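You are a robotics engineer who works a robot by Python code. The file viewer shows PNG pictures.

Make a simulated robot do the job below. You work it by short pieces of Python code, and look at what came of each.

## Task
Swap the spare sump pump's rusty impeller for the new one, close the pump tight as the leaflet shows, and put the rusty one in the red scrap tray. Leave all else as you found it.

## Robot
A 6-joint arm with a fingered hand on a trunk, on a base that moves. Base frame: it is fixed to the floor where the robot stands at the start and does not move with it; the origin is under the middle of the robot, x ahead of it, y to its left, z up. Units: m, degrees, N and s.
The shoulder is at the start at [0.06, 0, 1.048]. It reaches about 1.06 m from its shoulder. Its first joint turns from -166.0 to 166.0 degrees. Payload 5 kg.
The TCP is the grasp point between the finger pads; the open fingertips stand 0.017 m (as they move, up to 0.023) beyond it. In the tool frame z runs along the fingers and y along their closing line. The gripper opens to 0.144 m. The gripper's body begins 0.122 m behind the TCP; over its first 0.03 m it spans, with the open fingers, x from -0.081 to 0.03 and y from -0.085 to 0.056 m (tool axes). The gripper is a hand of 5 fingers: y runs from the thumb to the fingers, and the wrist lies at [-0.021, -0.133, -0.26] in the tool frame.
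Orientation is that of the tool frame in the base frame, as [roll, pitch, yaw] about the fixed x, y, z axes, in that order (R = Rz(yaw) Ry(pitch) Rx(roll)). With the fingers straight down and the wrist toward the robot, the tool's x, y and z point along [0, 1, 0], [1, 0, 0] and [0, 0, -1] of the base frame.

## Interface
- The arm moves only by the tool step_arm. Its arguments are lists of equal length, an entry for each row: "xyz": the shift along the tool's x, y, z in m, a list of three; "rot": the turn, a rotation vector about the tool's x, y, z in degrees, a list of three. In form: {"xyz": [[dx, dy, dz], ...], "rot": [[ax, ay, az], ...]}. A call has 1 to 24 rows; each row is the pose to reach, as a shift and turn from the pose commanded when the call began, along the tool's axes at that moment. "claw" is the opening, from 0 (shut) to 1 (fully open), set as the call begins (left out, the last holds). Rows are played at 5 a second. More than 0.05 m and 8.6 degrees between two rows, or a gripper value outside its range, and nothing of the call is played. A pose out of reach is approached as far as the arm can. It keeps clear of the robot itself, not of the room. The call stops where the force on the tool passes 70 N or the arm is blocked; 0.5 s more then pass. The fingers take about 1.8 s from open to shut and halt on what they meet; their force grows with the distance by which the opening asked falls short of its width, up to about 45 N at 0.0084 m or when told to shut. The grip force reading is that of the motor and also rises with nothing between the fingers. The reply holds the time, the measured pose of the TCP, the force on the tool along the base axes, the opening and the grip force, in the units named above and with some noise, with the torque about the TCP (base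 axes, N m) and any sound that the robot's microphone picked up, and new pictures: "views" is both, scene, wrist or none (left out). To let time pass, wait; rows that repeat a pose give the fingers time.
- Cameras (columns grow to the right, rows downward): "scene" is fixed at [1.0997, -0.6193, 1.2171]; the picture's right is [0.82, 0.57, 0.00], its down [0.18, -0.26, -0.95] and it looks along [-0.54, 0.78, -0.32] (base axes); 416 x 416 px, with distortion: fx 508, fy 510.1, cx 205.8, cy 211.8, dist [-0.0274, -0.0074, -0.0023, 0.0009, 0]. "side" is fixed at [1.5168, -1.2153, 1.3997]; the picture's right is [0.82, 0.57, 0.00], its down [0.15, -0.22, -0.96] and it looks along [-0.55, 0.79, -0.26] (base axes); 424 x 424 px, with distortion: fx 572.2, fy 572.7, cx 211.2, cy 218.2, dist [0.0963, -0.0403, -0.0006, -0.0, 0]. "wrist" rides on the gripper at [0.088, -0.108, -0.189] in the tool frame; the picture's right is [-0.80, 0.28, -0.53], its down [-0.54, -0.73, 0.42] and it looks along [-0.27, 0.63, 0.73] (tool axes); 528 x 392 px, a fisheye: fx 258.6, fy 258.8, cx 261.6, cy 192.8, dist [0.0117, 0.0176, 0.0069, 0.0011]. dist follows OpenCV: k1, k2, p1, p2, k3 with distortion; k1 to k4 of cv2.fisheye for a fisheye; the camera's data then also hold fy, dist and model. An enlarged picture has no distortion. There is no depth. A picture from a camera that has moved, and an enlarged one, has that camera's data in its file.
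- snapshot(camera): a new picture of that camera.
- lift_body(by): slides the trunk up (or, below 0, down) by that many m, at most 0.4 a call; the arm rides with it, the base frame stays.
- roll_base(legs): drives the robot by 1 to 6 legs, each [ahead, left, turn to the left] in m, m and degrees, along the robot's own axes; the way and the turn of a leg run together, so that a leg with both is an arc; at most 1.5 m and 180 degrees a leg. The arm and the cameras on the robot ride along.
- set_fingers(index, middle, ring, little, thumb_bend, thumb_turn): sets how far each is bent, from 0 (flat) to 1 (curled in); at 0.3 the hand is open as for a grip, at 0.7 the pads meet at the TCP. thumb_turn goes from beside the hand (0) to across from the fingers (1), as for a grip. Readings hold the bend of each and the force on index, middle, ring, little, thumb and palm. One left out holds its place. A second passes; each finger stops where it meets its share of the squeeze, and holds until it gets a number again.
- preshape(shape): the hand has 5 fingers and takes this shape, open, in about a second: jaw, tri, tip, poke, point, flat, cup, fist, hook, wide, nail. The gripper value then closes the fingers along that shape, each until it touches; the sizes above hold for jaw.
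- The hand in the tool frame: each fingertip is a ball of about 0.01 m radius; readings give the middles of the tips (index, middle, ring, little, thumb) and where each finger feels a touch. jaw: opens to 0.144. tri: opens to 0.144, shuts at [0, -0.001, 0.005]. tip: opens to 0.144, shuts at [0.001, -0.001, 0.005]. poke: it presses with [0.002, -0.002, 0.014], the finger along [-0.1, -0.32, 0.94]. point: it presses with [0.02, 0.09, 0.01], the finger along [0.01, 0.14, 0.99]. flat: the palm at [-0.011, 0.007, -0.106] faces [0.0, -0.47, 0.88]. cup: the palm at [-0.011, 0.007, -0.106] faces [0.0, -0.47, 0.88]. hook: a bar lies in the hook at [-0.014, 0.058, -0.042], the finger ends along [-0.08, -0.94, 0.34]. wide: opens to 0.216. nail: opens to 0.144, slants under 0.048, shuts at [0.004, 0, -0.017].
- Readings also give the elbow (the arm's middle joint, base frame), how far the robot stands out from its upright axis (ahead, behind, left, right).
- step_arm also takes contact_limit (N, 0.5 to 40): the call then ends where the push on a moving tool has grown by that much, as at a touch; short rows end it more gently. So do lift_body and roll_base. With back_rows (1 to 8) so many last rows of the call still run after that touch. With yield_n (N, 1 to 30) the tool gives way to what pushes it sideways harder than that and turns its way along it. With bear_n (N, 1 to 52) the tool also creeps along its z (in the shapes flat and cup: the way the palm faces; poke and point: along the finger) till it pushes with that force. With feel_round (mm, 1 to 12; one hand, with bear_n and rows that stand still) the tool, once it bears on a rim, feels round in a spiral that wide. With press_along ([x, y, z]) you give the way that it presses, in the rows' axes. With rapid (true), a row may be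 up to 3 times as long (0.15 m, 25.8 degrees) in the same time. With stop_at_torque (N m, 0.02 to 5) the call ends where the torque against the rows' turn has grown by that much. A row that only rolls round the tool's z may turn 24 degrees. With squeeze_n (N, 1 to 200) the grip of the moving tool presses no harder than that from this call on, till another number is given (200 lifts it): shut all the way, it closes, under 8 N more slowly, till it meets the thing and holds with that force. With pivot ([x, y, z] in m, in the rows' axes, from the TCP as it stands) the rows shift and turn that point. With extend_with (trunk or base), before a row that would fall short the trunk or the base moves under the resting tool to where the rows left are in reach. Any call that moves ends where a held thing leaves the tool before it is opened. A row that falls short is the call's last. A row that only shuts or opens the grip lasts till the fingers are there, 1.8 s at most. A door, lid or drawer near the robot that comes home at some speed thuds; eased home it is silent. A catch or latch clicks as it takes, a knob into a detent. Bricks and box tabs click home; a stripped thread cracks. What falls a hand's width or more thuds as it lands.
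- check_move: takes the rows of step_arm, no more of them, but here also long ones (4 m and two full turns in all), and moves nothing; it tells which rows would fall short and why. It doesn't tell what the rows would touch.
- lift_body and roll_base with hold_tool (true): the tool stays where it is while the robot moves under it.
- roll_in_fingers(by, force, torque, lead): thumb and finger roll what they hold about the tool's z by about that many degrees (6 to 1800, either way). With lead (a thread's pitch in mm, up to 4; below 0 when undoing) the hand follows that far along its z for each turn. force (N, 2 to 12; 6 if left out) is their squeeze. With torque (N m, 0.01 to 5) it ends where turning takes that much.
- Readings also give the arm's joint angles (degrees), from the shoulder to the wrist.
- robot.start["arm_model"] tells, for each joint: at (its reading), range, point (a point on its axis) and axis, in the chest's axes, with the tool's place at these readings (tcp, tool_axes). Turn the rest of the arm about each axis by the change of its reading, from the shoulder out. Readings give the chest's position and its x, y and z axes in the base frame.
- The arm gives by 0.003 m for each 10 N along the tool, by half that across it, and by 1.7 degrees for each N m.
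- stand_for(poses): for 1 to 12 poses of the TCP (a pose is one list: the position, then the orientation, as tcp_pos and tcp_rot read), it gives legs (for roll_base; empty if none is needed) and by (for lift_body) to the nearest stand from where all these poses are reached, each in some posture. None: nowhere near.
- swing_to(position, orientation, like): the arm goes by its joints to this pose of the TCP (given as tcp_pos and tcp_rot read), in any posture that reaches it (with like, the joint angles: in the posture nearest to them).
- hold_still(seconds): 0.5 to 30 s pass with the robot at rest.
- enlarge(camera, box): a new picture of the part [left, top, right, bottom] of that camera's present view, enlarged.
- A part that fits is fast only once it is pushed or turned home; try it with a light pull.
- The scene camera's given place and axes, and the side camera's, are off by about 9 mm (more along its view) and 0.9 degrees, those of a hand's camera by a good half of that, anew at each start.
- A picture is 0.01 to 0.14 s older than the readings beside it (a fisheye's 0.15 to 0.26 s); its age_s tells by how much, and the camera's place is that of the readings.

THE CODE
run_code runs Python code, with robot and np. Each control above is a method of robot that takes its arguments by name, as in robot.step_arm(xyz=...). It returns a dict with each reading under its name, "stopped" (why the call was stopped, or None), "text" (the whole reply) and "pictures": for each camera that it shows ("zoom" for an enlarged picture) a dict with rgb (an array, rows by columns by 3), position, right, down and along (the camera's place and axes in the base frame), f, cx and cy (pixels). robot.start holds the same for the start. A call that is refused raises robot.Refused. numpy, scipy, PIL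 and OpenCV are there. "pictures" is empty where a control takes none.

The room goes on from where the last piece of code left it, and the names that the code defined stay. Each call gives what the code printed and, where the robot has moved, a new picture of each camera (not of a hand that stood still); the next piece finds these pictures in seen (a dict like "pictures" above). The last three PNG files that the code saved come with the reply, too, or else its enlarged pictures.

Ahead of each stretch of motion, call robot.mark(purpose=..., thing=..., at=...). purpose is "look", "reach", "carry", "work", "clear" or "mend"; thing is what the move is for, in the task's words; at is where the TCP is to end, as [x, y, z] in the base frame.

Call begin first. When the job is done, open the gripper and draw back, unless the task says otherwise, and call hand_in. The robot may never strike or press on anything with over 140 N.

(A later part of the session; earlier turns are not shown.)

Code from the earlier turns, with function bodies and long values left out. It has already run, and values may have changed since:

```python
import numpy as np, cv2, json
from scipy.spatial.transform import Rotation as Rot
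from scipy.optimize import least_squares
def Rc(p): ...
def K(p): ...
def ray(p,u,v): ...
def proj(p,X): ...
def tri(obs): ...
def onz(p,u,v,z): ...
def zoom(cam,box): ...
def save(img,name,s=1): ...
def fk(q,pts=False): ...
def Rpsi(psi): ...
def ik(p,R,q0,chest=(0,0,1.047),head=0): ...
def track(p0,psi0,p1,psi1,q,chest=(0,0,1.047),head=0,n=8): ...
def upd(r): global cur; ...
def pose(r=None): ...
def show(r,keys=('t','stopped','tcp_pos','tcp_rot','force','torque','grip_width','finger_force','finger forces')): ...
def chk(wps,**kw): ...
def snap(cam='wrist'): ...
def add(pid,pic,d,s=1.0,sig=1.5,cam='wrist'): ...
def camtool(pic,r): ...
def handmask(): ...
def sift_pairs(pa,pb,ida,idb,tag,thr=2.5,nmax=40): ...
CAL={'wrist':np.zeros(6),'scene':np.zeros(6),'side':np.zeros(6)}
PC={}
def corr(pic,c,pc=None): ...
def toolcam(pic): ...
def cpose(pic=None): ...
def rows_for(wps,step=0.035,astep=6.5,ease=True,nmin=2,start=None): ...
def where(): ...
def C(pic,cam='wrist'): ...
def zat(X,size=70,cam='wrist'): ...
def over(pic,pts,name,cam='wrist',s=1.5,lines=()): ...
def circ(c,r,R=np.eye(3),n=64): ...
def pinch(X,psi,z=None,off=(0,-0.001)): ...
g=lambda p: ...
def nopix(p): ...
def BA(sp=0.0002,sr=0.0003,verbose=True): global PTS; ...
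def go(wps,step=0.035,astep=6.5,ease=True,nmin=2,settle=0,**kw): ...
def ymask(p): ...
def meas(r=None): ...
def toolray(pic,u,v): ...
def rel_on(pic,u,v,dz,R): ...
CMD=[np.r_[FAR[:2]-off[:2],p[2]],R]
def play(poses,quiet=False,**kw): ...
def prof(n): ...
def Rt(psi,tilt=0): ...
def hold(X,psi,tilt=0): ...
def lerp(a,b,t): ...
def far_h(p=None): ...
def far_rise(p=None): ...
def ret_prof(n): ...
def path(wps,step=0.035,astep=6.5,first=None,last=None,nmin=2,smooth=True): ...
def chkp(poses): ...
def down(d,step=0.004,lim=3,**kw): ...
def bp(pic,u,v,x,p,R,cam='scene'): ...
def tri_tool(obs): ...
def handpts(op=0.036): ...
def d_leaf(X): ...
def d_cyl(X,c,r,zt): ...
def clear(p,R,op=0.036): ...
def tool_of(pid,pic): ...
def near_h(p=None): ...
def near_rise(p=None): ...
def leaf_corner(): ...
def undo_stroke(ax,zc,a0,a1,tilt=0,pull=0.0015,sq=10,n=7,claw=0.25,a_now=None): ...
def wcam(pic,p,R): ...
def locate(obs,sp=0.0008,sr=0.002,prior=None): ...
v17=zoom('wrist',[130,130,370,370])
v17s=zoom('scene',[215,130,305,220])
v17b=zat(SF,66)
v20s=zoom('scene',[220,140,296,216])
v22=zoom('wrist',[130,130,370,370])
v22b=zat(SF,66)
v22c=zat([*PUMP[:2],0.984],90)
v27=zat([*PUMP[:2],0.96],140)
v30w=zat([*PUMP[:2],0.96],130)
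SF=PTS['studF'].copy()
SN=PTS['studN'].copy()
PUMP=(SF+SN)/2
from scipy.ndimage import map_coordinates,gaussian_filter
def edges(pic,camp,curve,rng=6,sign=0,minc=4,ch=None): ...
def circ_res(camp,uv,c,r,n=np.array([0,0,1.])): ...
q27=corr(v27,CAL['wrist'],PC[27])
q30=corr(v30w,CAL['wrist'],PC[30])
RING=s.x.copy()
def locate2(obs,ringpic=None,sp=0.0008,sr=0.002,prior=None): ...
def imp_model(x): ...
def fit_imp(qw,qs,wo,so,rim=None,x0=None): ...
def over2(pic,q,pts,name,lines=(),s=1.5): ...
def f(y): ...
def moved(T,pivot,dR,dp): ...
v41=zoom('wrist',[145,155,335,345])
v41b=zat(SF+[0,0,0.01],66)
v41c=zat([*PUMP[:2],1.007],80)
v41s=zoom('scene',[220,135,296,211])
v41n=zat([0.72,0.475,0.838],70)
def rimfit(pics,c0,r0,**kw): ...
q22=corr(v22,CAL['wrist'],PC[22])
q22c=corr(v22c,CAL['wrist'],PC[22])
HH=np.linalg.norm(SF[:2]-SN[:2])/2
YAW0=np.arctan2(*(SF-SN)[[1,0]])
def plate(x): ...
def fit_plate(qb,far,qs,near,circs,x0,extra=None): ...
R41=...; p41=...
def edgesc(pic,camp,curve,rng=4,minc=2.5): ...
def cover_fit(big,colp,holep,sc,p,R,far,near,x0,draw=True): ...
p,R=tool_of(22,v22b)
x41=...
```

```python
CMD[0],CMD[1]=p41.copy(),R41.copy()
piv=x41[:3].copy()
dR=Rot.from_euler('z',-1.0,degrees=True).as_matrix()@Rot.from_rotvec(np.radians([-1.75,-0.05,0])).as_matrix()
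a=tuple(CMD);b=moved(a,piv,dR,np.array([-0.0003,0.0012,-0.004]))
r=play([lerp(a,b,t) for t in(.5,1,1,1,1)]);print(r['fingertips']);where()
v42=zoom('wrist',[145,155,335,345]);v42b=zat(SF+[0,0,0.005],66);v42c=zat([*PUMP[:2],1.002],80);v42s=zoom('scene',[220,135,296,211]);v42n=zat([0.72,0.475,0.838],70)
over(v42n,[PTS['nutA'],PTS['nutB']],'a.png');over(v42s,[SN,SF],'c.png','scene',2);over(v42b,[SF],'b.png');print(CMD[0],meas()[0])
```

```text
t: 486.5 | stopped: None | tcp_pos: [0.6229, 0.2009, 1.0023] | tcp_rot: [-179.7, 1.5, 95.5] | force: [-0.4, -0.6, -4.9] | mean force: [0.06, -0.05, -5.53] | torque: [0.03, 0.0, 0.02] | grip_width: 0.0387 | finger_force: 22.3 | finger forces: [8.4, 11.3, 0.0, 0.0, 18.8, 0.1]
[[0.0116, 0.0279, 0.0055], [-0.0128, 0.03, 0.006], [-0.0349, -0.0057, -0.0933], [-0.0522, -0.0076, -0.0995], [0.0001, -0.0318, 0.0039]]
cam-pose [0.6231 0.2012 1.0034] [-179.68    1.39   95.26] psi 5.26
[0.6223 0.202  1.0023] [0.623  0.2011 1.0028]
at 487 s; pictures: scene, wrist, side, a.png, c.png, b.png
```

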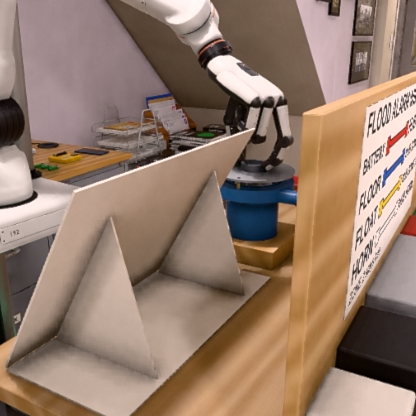

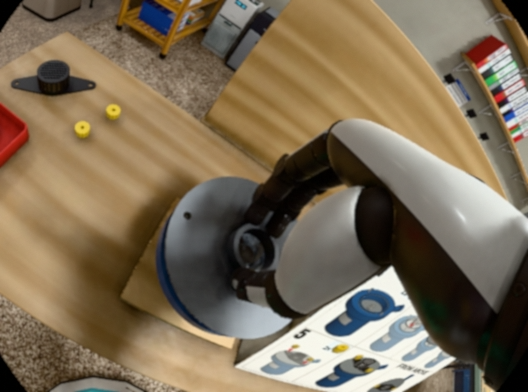

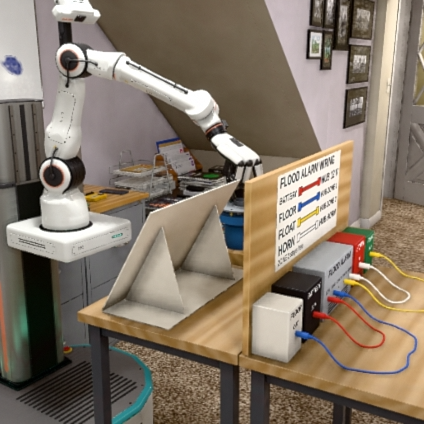

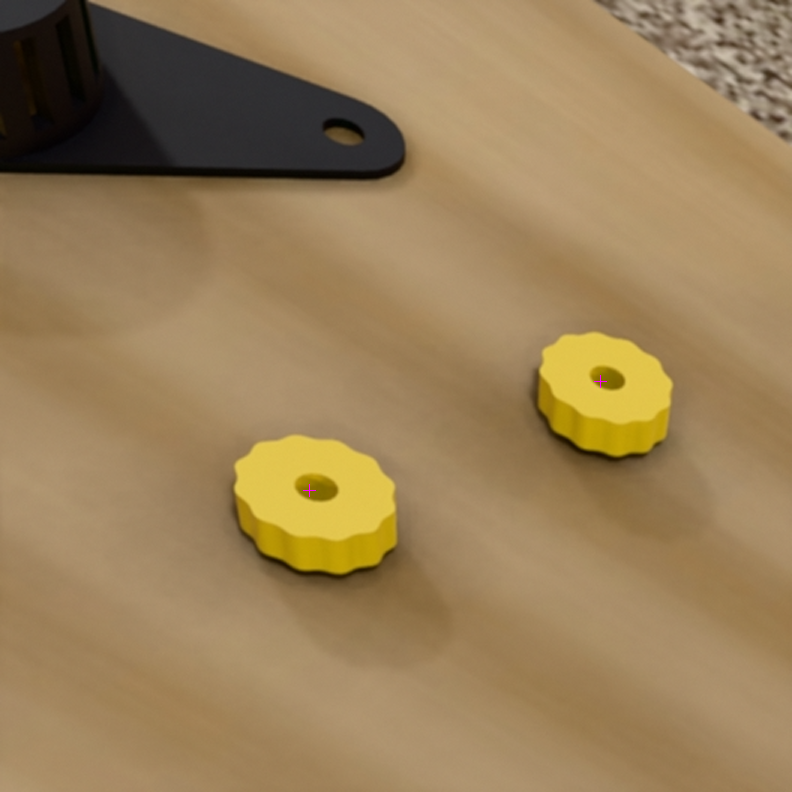

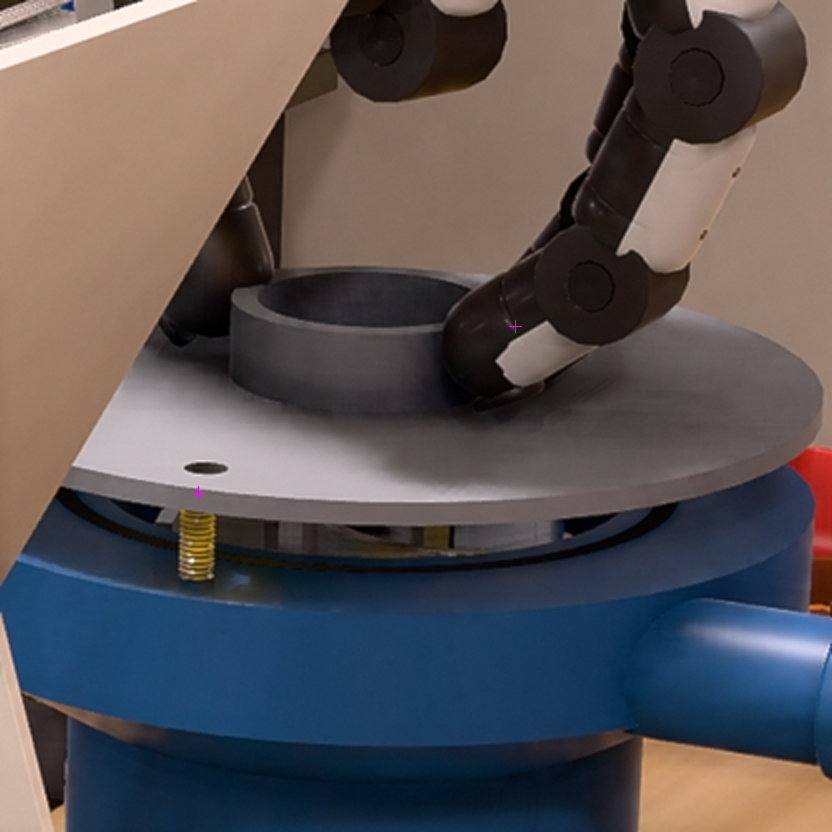

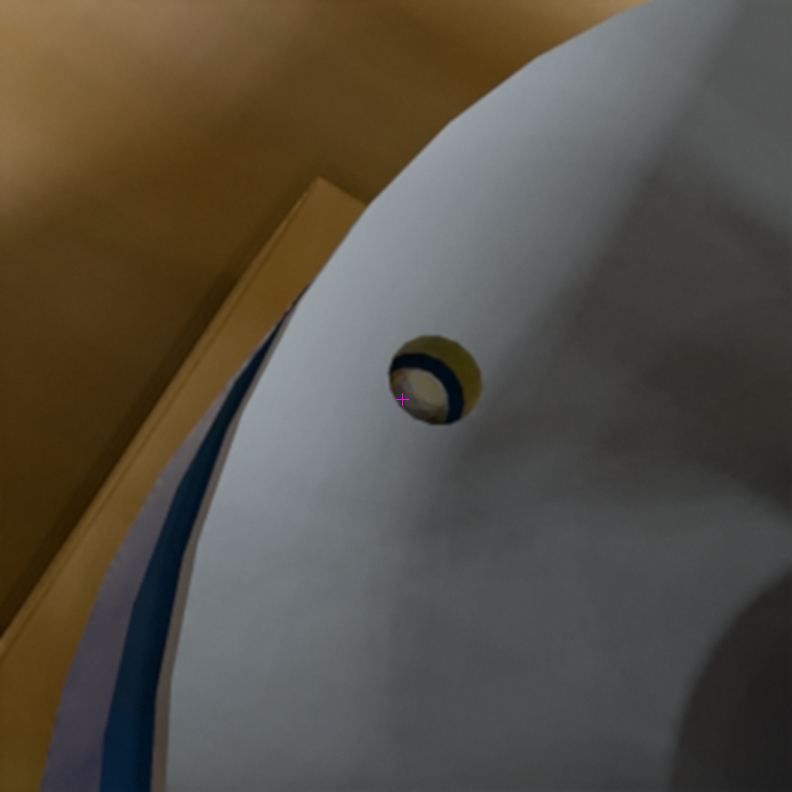

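```python
p42,R42=locate([(v42b,PTS['blockC'],320,176,1),(v42n,PTS['nutA'],316,487,1.5),(v42n,PTS['nutB'],607,378,1.5),(v42b,SF,418,394,2)])
x42=cover_fit(v42,v42c,v42b,v42s,p42,R42,(435,380),(206.5,468),np.r_[PUMP[:2],0.9868,np.radians(0.8),np.radians(0.3),0.01])
```

```text
locate dp [-0.0003  0.001  -0.0007] dr [ 0.04  0.03 -0.02] res [-0.8 -0.2  0.4 -0.1  0.4  0.2  0.2  0.2]
c [-0.      0.0001] 0.9867 tilt [0.96 0.66] yaw 1.21 far [-0.0014 -0.0001  0.0065] near [0.0014 0.0003 0.0043] [ 1.4  0.5  0.1 -0.5] 0.48
c [0.0001 0.    ] 0.9867 tilt [0.96 0.67] yaw 1.24 far [-0.0013 -0.0001  0.0065] near [0.0015 0.0002 0.0043] [ 2.5  0.3  0.6 -0.3] 0.43
c [0.0002 0.0001] 0.9867 tilt [1.02 0.56] yaw 1.36 far [-0.0014 -0.0001  0.0066] near [0.0018 0.0003 0.0042] [ 1.9 -0.1  2.3  0.3] 0.4
17 53 63 31 26
at 487 s; pictures: a.png, c.png
```

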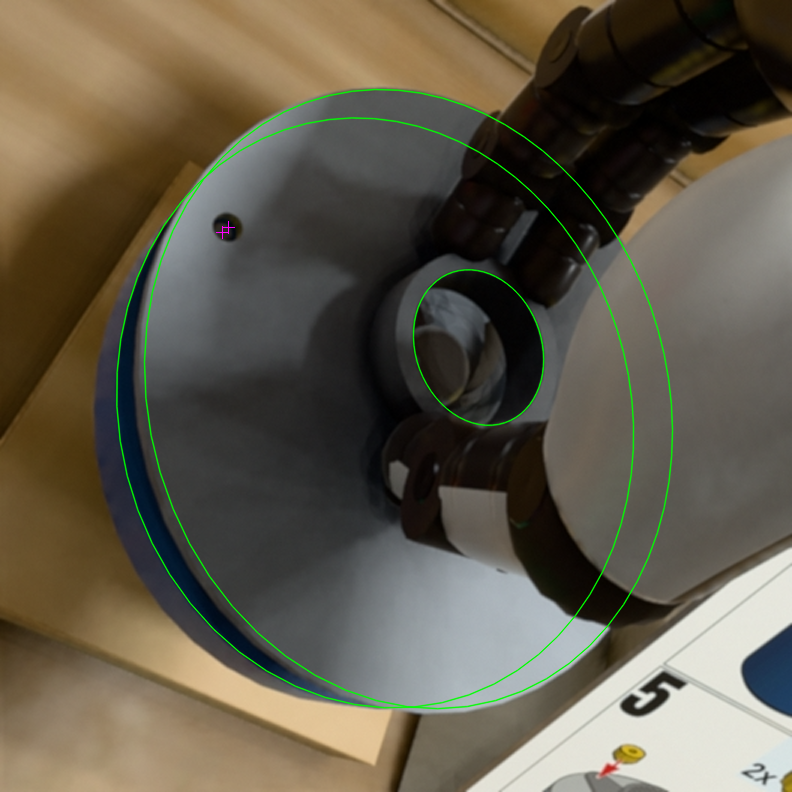

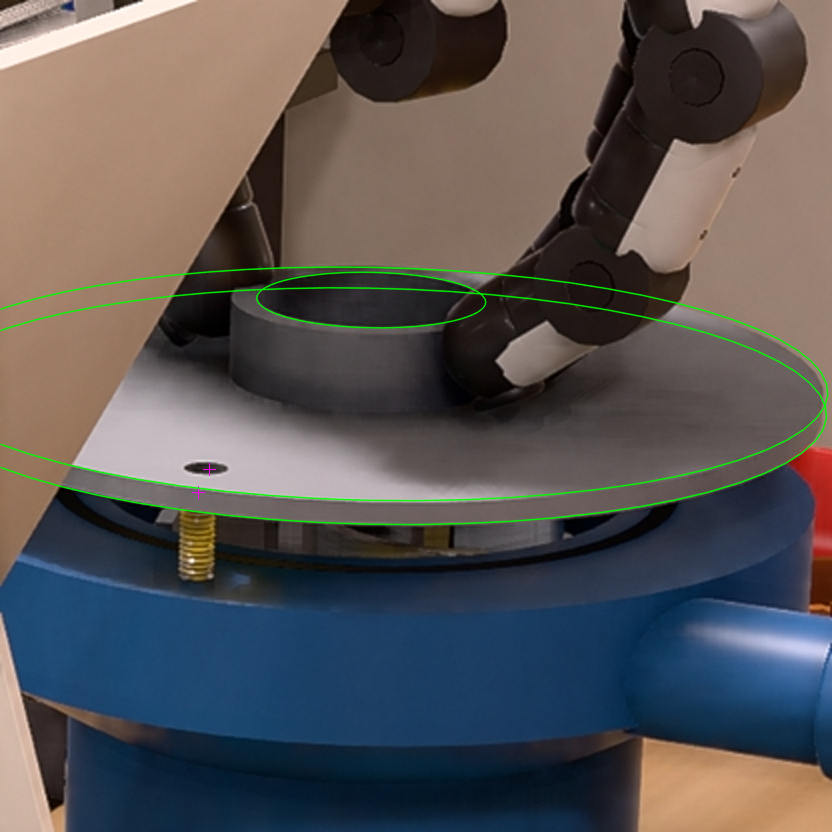

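```python
CMD[0],CMD[1]=p42.copy(),R42.copy()
dR=Rot.from_euler('z',-0.85,degrees=True).as_matrix()@Rot.from_rotvec(np.radians([-0.6,-0.2,0])).as_matrix()
a=tuple(CMD);b=moved(a,x42[:3].copy(),dR,np.array([-0.0003,0.0001,0]));z0=meas()[0][2]
r=play([b]+[(b[0]-[0,0,z],b[1]) for z in np.linspace(0.0012,0.019,11)],contact_limit=4.5);where();print('went',z0-meas()[0][2],r['fingertips'])
v43b=zat(SF,66);v43s=zoom('scene',[220,140,296,216])
over(v43b,[SF],'a.png');over(v43s,[],'c.png','scene',2)
```

```text
t: 489.7 | stopped: stopped in row 12: the force on the tool changed by as much as was asked; the commanded pose now lies on the row's line, as far along as the tool got | tcp_pos: [0.6232, 0.2031, 0.9865] | tcp_rot: [-179.9, 2.2, 94.4] | force: [-0.8, 0.1, -4.5] | mean force: None | torque: [0.0, 0.02, 0.01] | grip_width: 0.0384 | finger_force: 22.4 | finger forces: [8.7, 12.1, 0.0, 0.1, 19.3, 0.0]
cam-pose [0.6235 0.2035 0.9863] [-179.96    2.06   94.44] psi 4.44
went 0.016429603385037073 [[0.0116, 0.0279, 0.0055], [-0.012, 0.0306, 0.0055], [-0.0349, -0.0057, -0.0933], [-0.0522, -0.0076, -0.0995], [0.0001, -0.0318, 0.0039]]
at 490 s; pictures: scene, wrist, side, a.png, c.png
```

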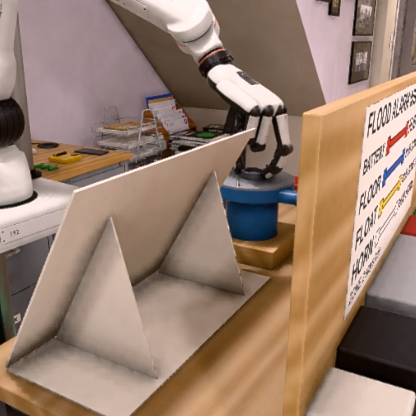

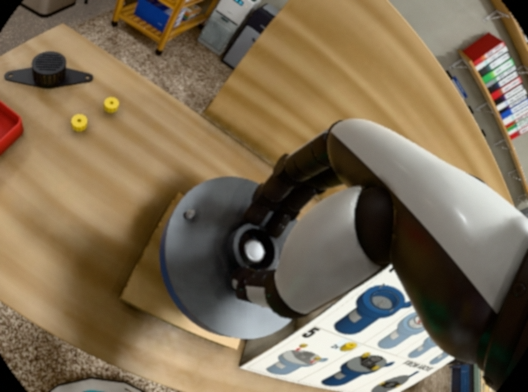

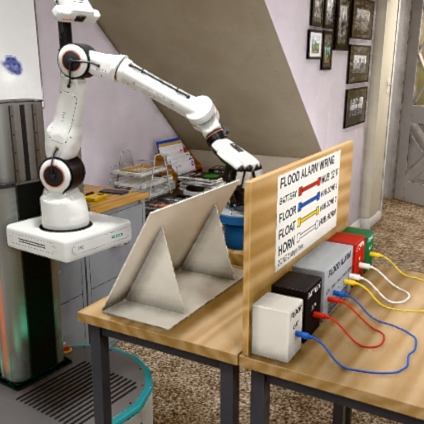

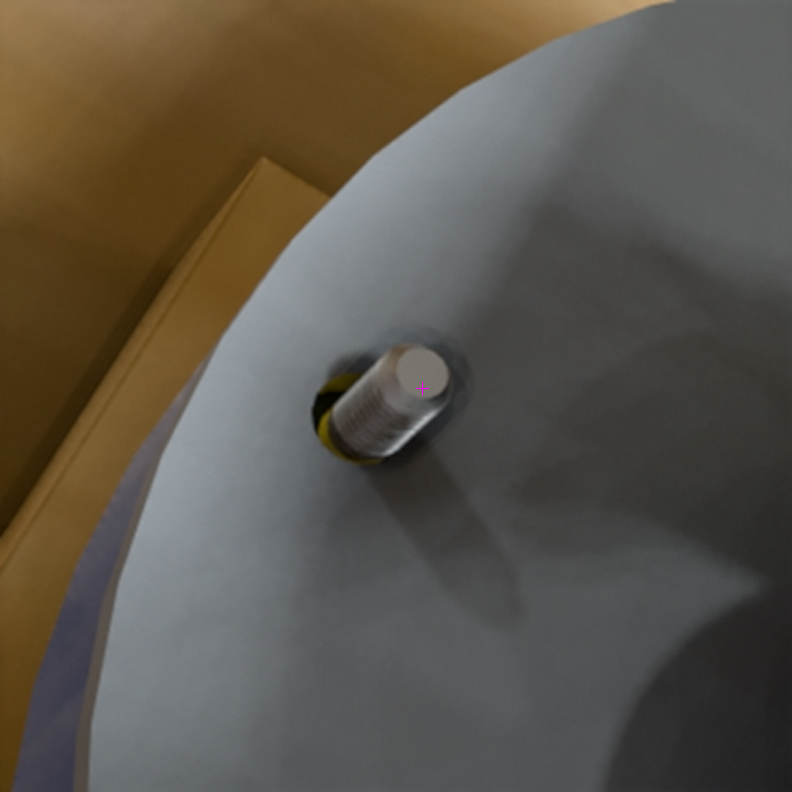

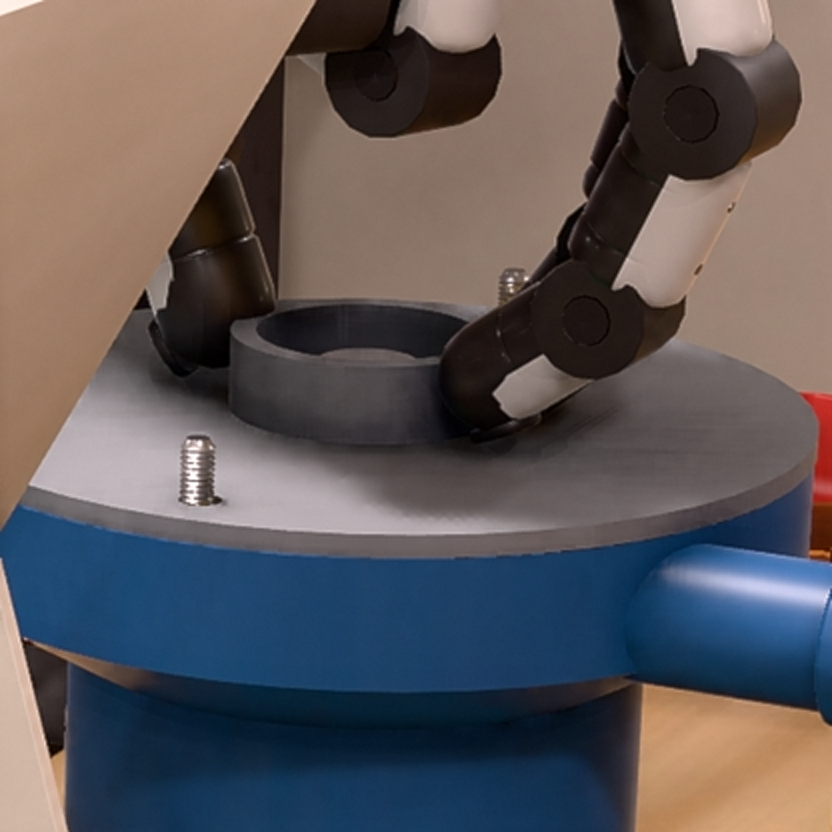

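```python
p,R=CMD[0].copy(),CMD[1]
r=play([(p+[0,-0.0005,-0.0006],R),(p+[0,-0.0005,-0.0015],R)])
robot.mark(purpose='clear',thing='pump cover',at=[0.623,0.203,1.03])
p,R=CMD[0].copy(),CMD[1]
r=play([(p,R),(p+[0,0,0.003],R),(p+[0,0,0.018],R),(p+[0,0.002,0.04],R)],claw=0.50)
v44s=zoom('scene',[220,140,296,216])
robot.mark(purpose='reach',thing='strainer',at=[0.722,0.599,0.847])
ps=path([(np.array([0.65,0.33,1.04]),Rt(18)),(np.array([0.71,0.56,0.95]),Rt(42)),(np.r_[0.7224,0.5987,0.905],Rt(46)),(np.r_[0.7224,0.5987,0.878],Rt(46),0.018)])
chkp(ps)
r=play(ps+[ps[-1]]*3);print(r['fingertips']);where()
v45=zat([0.70,0.62,0.835],150);v45b=zat([0.675,0.648,0.825],66);v45n=zat([0.72,0.475,0.838],110)
over(v44s,[],'c.png','scene',2);over(v45,[],'a.png',lines=[circ([0.7224,0.5987,0.8545],0.029)]);over(v45n,[PTS['nutA'],PTS['nutB']],'b.png');print(CMD[0],meas()[0])
```

```text
t: 490.2 | stopped: None | tcp_pos: [0.6221, 0.2016, 0.9858] | tcp_rot: [180.0, 2.1, 94.5] | force: [1.3, 0.2, -1.5] | mean force: None | torque: [0.03, -0.01, 0.0] | grip_width: 0.0387 | finger_force: 22.2 | finger forces: [9.4, 12.4, 0.1, 0.0, 19.1, 0.0]
t: 492.5 | stopped: None | tcp_pos: [0.6208, 0.2046, 1.0255] | tcp_rot: [180.0, 2.2, 94.5] | force: [0.1, -0.5, -0.6] | mean force: None | torque: [0.02, 0.03, 0.02] | grip_width: 0.071 | finger_force: 0.0 | finger forces: [0.0, 0.1, 0.0, 0.0, 0.1, 0.0]
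every row is in reach
t: 496.7 | stopped: None | tcp_pos: [0.723, 0.5984, 0.876] | tcp_rot: [-179.7, 0.2, 136.1] | force: [-0.6, -0.3, 0.4] | mean force: [0.15, -0.08, -0.24] | torque: [-0.03, 0.04, 0.04] | grip_width: 0.0716 | finger_force: 0.1 | finger forces: [0.1, 0.0, 0.1, 0.1, 0.1, 0.0]
[[0.012, 0.0461, 0.0057], [-0.0115, 0.046, 0.0048], [-0.0349, -0.0101, -0.0786], [-0.0522, -0.0111, -0.088], [-0.0002, -0.0473, 0.0041]]
cam-pose [0.7225 0.5973 0.8762] [-179.74    0.15  135.99] psi 45.99
[0.7224 0.5987 0.878 ] [0.7227 0.5979 0.8761]
at 497 s; pictures: scene, wrist, side, c.png, a.png, b.png
```

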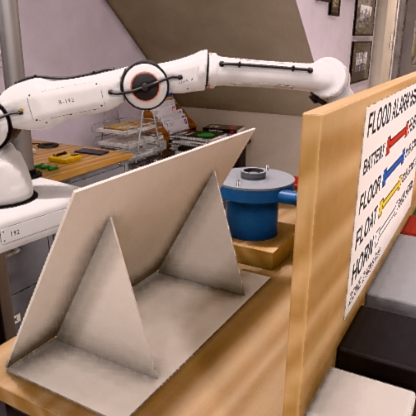

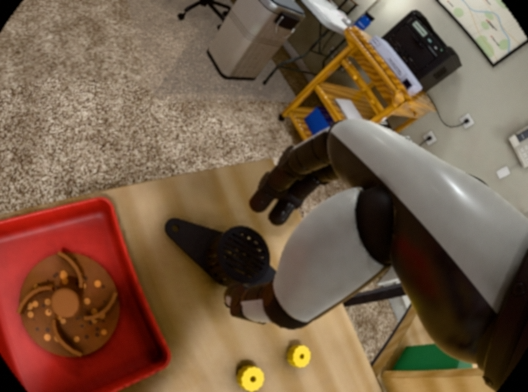

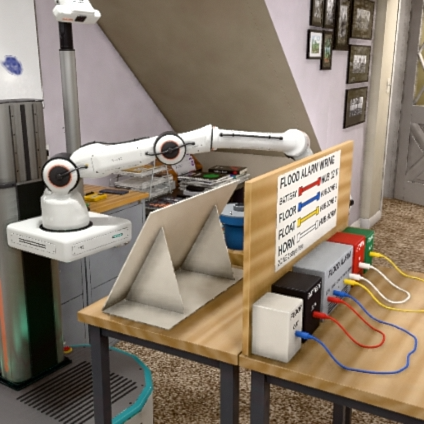

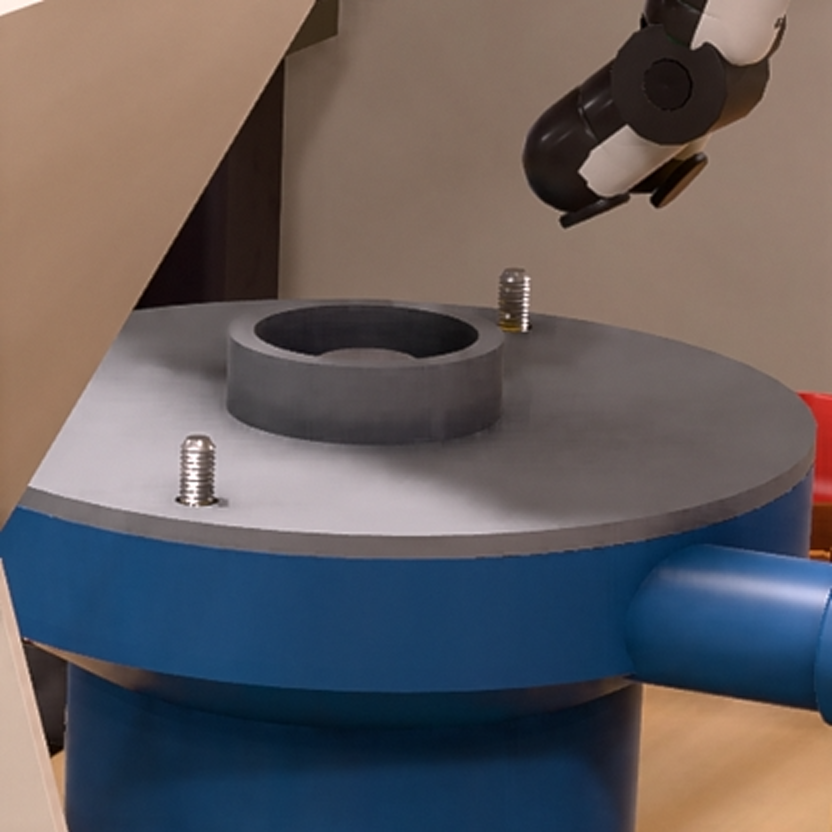

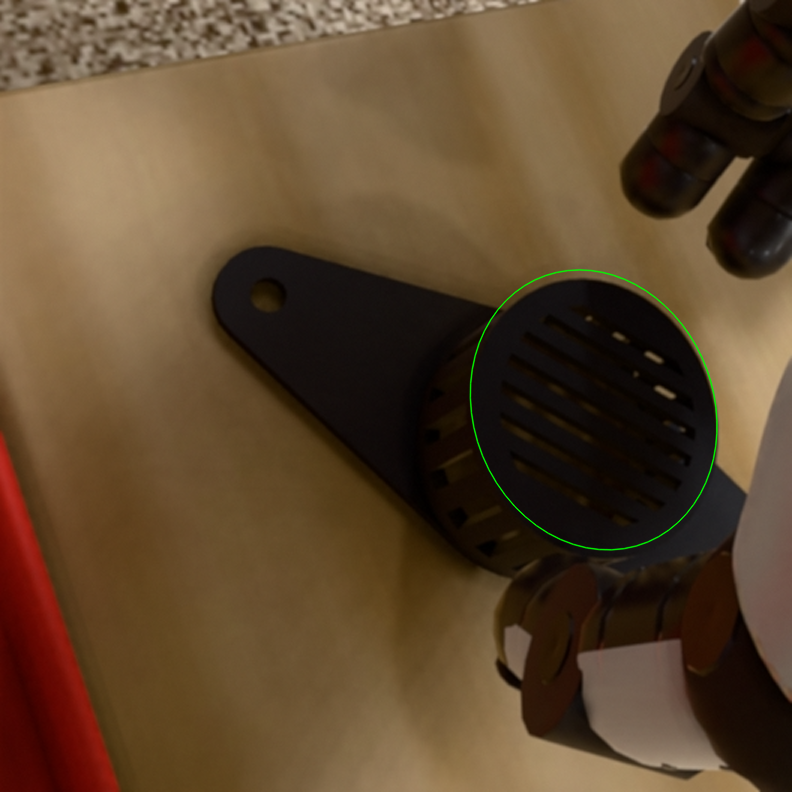

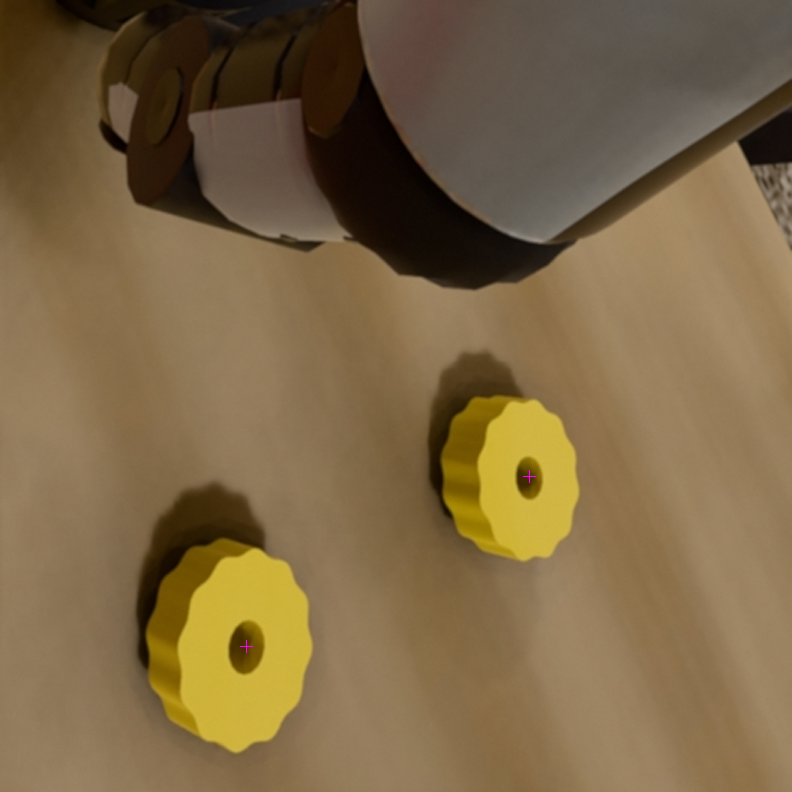

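```python
p,R=meas();CMD[0],CMD[1]=p,R
cc=onz(wcam(v45,p,R),596/1.5,416/1.5,0.8545);hh=onz(wcam(v45,p,R),268/1.5,295/1.5,0.825);d=hh-cc;print(cc,hh,np.degrees(np.arctan2(d[1],d[0])),np.hypot(*d[:2]))
Rg=Rt(46);tgt=cc-Rg@np.array([0,-0.0012,0])
a=tuple(CMD);m=(np.r_[tgt[:2],0.866],Rg);b=(np.r_[tgt[:2],0.847],Rg)
r=play([lerp(a,m,.45),m,lerp(m,b,.45),lerp(m,b,.82),b])
r=play([tuple(CMD)]*4,claw=0,squeeze_n=12);print(r['fingertips']);where()
v46=zoom('wrist',[130,130,370,370]);over(v46,[],'a.png')
```

```text
[0.7206 0.5968 0.8545] [0.6725 0.6434 0.825 ] 135.95802233509582 0.06700302236108227
t: 498.0 | stopped: None | tcp_pos: [0.721, 0.5978, 0.8477] | tcp_rot: [179.8, -0.2, 136.0] | force: [1.4, -0.2, -0.5] | mean force: None | torque: [0.01, 0.0, 0.0] | grip_width: 0.0716 | finger_force: 0.0 | finger forces: [0.0, 0.0, 0.0, 0.0, 0.0, 0.1]
t: 500.3 | stopped: None | tcp_pos: [0.7211, 0.5979, 0.848] | tcp_rot: [179.7, -0.2, 136.0] | force: [0.1, 0.3, 0.2] | mean force: [0.29, 0.07, 0.09] | torque: [-0.01, -0.01, 0.04] | grip_width: 0.0492 | finger_force: 11.7 | finger forces: [5.4, 5.4, 0.1, 0.0, 10.3, 0.1]
[[0.0122, 0.0326, 0.0061], [-0.0119, 0.0342, 0.0049], [-0.0358, -0.0085, -0.0908], [-0.0519, -0.0075, -0.0983], [-0.001, -0.0367, 0.0035]]
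cam-pose [0.7212 0.598  0.8479] [179.66  -0.3  135.99] psi 45.99
at 500 s; pictures: scene, wrist, side, a.png
```

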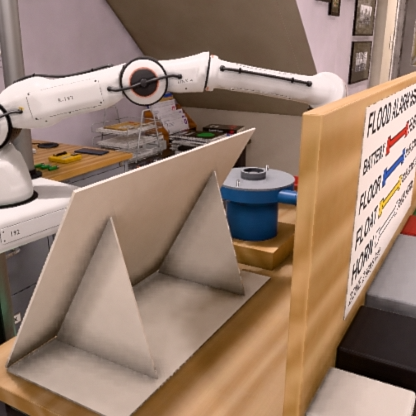

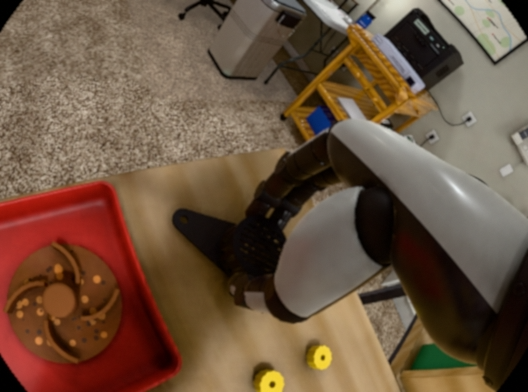

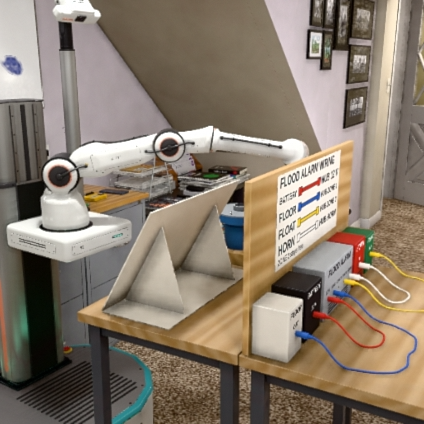

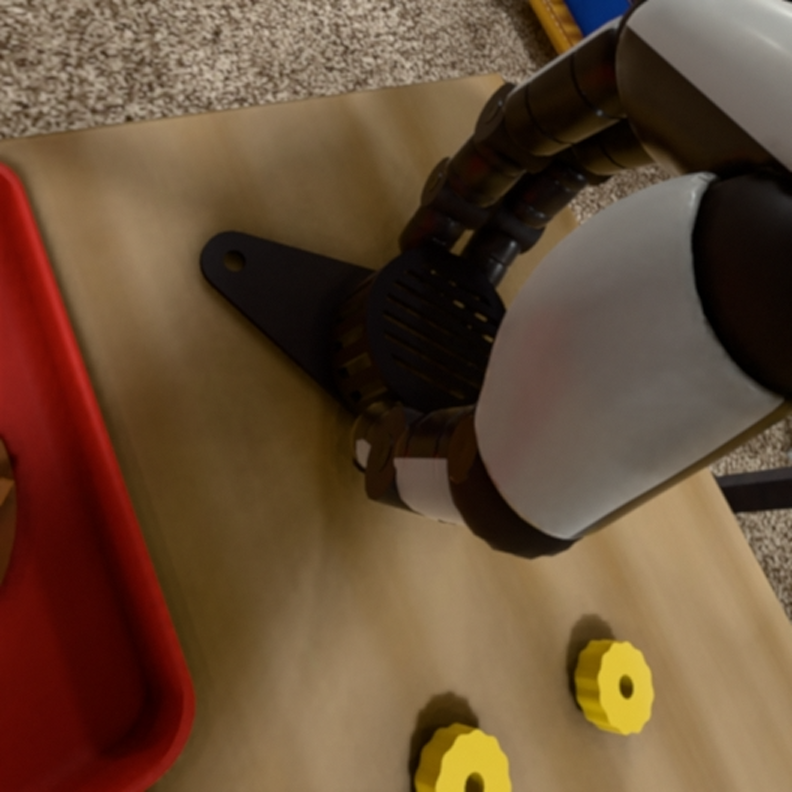

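```python
robot.mark(purpose='carry',thing='strainer',at=[0.623,0.2,0.996])
p,R=CMD[0].copy(),CMD[1];Rp=Rt(5);pc=RING[:3]-Rp@np.array([0,-0.0012,0])
ps=path([(p+[0,0,0.03],R,0.015),(np.array([0.705,0.54,0.97]),Rt(40)),(np.array([0.655,0.34,1.045]),Rt(17)),(np.r_[pc[:2],1.04],Rp),(np.r_[pc[:2],1.014],Rp,0.012)])
chkp(ps)
r=play(ps+[ps[-1]]*3);print(r['fingertips']);where()
v47=zoom('wrist',[145,155,335,345]);v47b=zat(SF+[0,0,0.005],66);v47s=zoom('scene',[220,135,296,211]);v47n=zat([0.72,0.475,0.838],70)
over(v47,[SF],'a.png');over(v47s,[SN,SF],'c.png','scene',2);over(v47b,[SF],'b.png');print(CMD[0],meas()[0])
```

```text
every row is in reach
t: 504.8 | stopped: None | tcp_pos: [0.6224, 0.1989, 1.0132] | tcp_rot: [-180.0, 0.1, 94.9] | force: [-0.4, 0.0, -0.7] | mean force: [-0.39, 0.09, -0.46] | torque: [0.02, 0.02, 0.03] | grip_width: 0.0491 | finger_force: 11.7 | finger forces: [5.2, 4.9, 0.1, 0.0, 9.7, 0.1]
[[0.0122, 0.0326, 0.0061], [-0.013, 0.0343, 0.0051], [-0.0349, -0.0067, -0.0931], [-0.0535, -0.007, -0.1004], [-0.001, -0.0367, 0.0035]]
cam-pose [0.6225 0.1991 1.0128] [179.88  -0.02  94.97] psi 4.97
[0.6241 0.2006 1.014 ] [0.6225 0.199  1.013 ]
at 505 s; pictures: scene, wrist, side, a.png, c.png, b.png
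```

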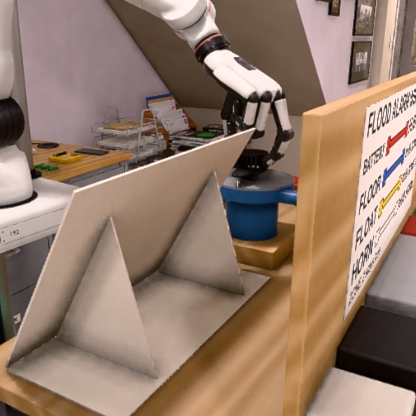

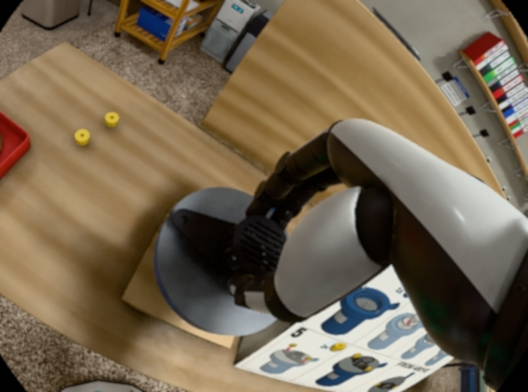

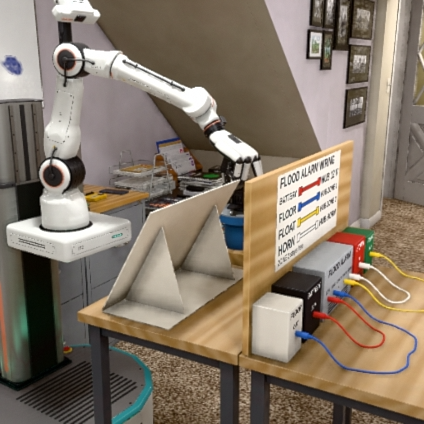

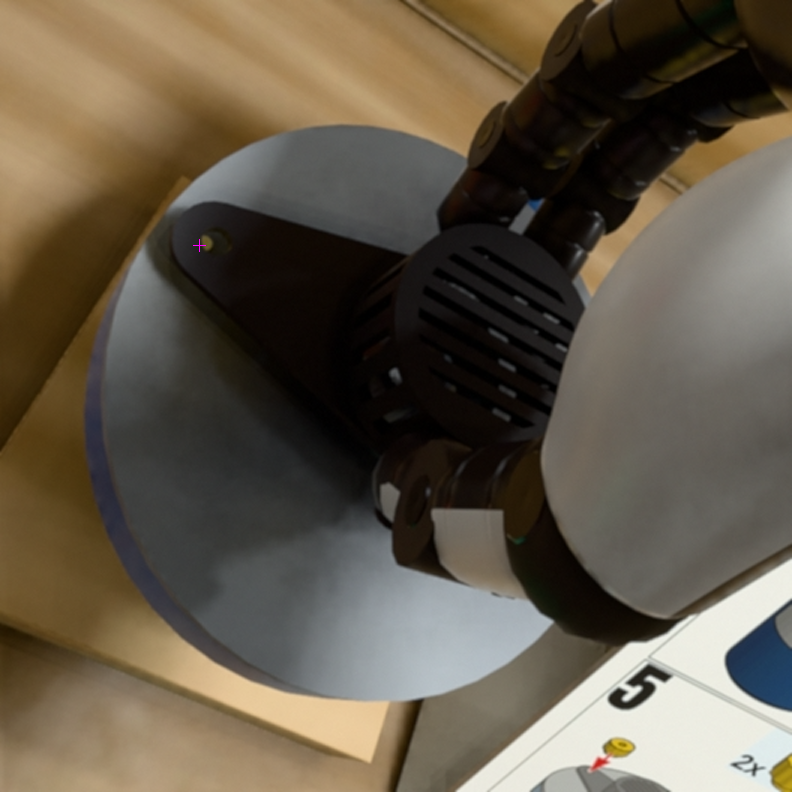

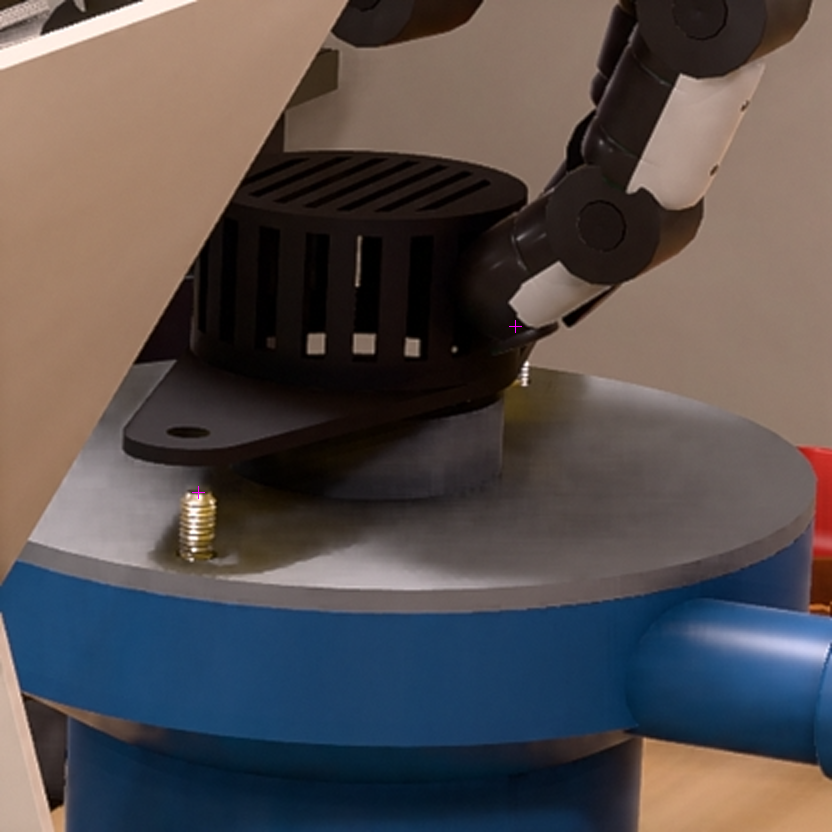

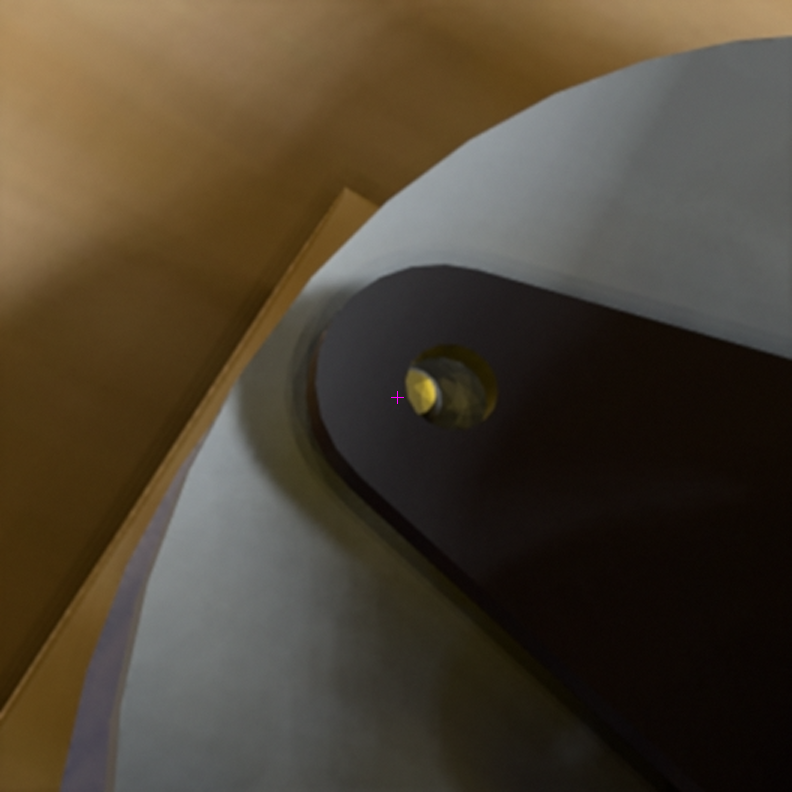

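```python
def str_fit(big,holep,sc,p,R,far,near,x0,rb=0.0285):
    qb,qh,qs=wcam(big,p,R),wcam(holep,p,R),C(sc,'scene');x=np.array(x0,float)
    for rng in(5,3,2):
        c,Rr,hf,hn=plate(x);n=Rr[:,2]
        e1=edgesc(big,qb,circ(c+0.0292*n,rb,Rr,80),rng=rng,minc=1.5)
        e2=edgesc(sc,qs,circ(c+0.0292*n,rb,Rr,80),rng=rng,minc=1.5)
        x=fit_plate(qh,far,qs,near,[(qb,e1,0.0292,rb,0.0004),(qs,e2,0.0292,rb,0.001)],x,extra=lambda x:[x[3]/0.03,x[4]/0.02])
    print(len(e1),len(e2));c,Rr,hf,hn=plate(x);n=Rr[:,2]
    over2(big,qb,[hf,SF],'a.png',[circ(c+0.0292*n,rb,Rr)]);over2(sc,qs,[hn,SN,hf],'c.png',[circ(c+0.0292*n,rb,Rr),circ(c,rb,Rr)],2)
    return x
p,R=tool_of(17,v17b)
sref=str_fit(v17,v17b,v17s,p,R,(374,427),(210,498),np.r_[PUMP[:2],0.9731,0,0,0])
import shutil;shutil.copy('c.png','r.png')
p47,R47=locate([(v47b,PTS['blockC'],346,187,1),(v47b,SF,411,389,1.5)])
x47=str_fit(v47,v47b,v47s,p47,R47,(451,388),(188,432),np.r_[PUMP[:2]+[-0.001,-0.001],0.991,0,0,0])
```

```text
c [-0.0009  0.0006] 0.974 tilt [0.21 0.77] yaw 0.16 far [-0.0011  0.0006 -0.0071] near [-0.0007  0.0006 -0.0076] [-4.9 -6.8  1.5 -0.2] 0.59
c [-0.0008  0.0002] 0.9741 tilt [0.17 0.89] yaw 0.35 far [-0.0012  0.0002 -0.007 ] near [-0.0004  0.0003 -0.0074] [-2.1 -2.7  1.7 -0.3] 0.47
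c [-0.0008  0.0002] 0.9741 tilt [0.18 0.91] yaw 0.4 far [-0.0013  0.0001 -0.0069] near [-0.0003  0.0002 -0.0074] [-1.4 -2.2  2.  -0.2] 0.39
35 74
locate dp [-0.001   0.0007 -0.0004] dr [ 0.04 -0.05  0.04] res [-0.  -0.5 -0.3  0.6]
c [-0.0013 -0.0019] 0.9914 tilt [-0.46  0.76] yaw 0.85 far [-0.0023 -0.002   0.0096] near [-0.0003 -0.0018  0.0107] [-1.2 -2.8  3.8 -1.1] 0.55
c [-0.0012 -0.002 ] 0.9914 tilt [-0.44  0.78] yaw 1.04 far [-0.0024 -0.0022  0.0097] near [ 0.     -0.0019  0.0107] [-0.5 -1.2  5.3 -0.7] 0.4
c [-0.0011 -0.0021] 0.9914 tilt [-0.43  0.83] yaw 1.16 far [-0.0024 -0.0022  0.0097] near [ 0.0003 -0.0019  0.0106] [ 0.  -0.6  6.4 -0.5] 0.35
36 59
at 505 s; pictures: r.png, a.png, c.png
```

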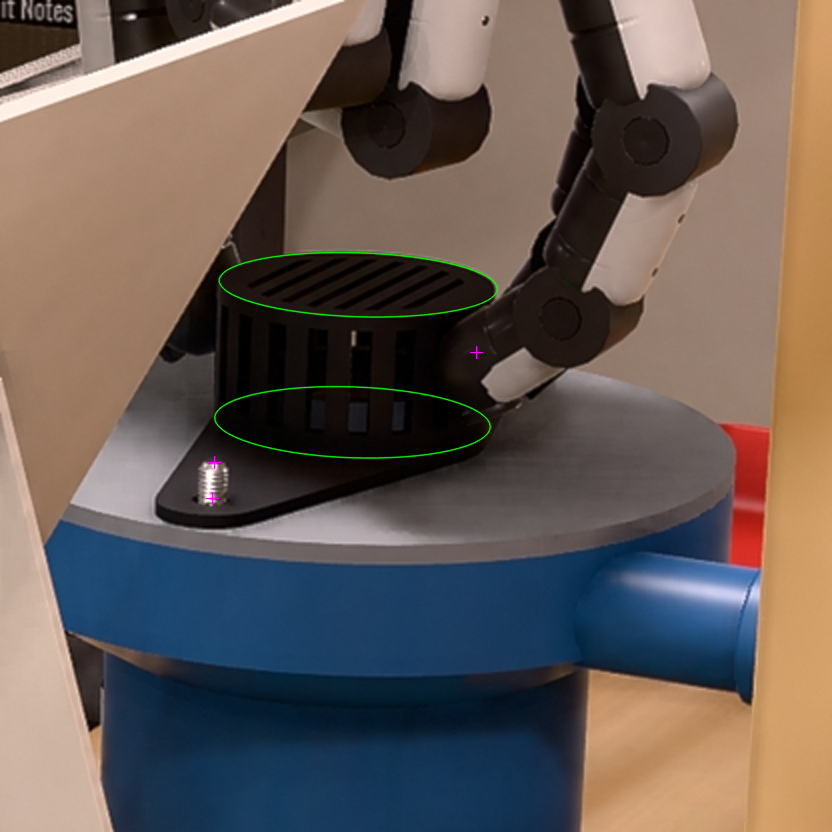

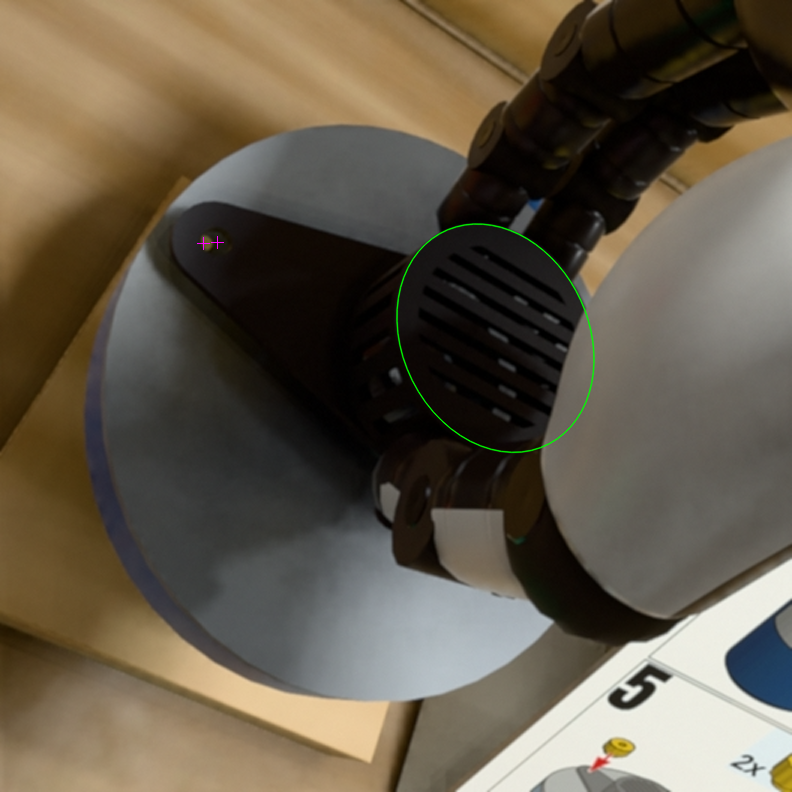

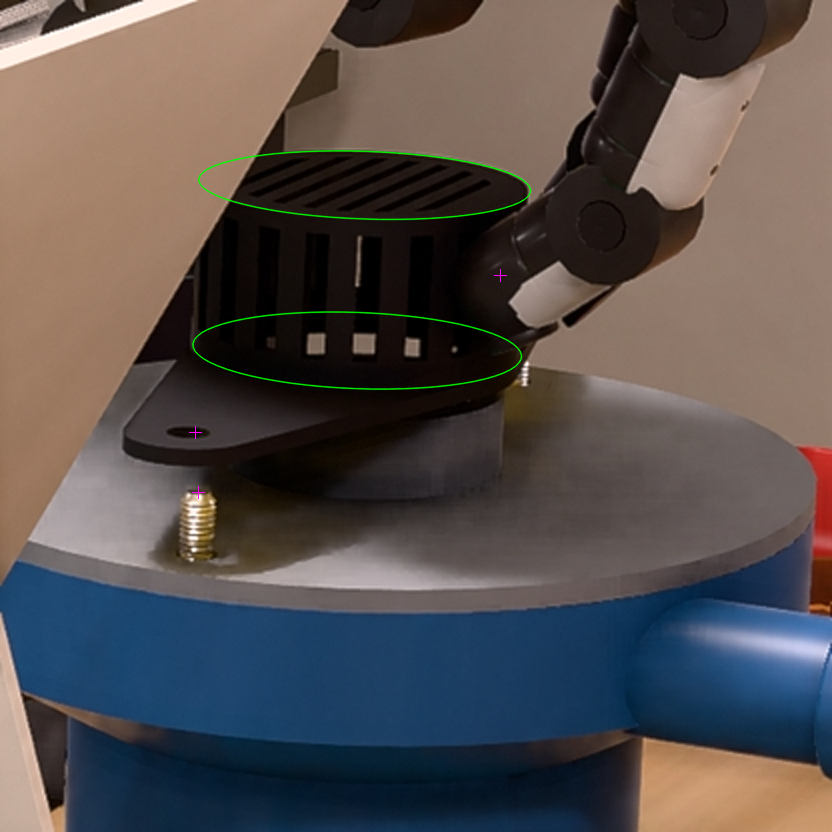

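```python
qh=wcam(v47b,p47,R47)
st=onz(qh,411/1.5,389/1.5,SF[2])
for z in(0.990,0.991,0.992): 
    d=onz(qh,451/1.5,388/1.5,z)-st;print(z,d,d[:2]@[0.865,0.5])
```

```text
0.99 [-0.0021 -0.0023  0.0086] -0.0029703732533630303
0.991 [-0.0026 -0.0023  0.0096] -0.0033808875908618334
0.992 [-0.0031 -0.0023  0.0106] -0.0037914019283607605
at 505 s; pictures: none, as the robot has not moved
```

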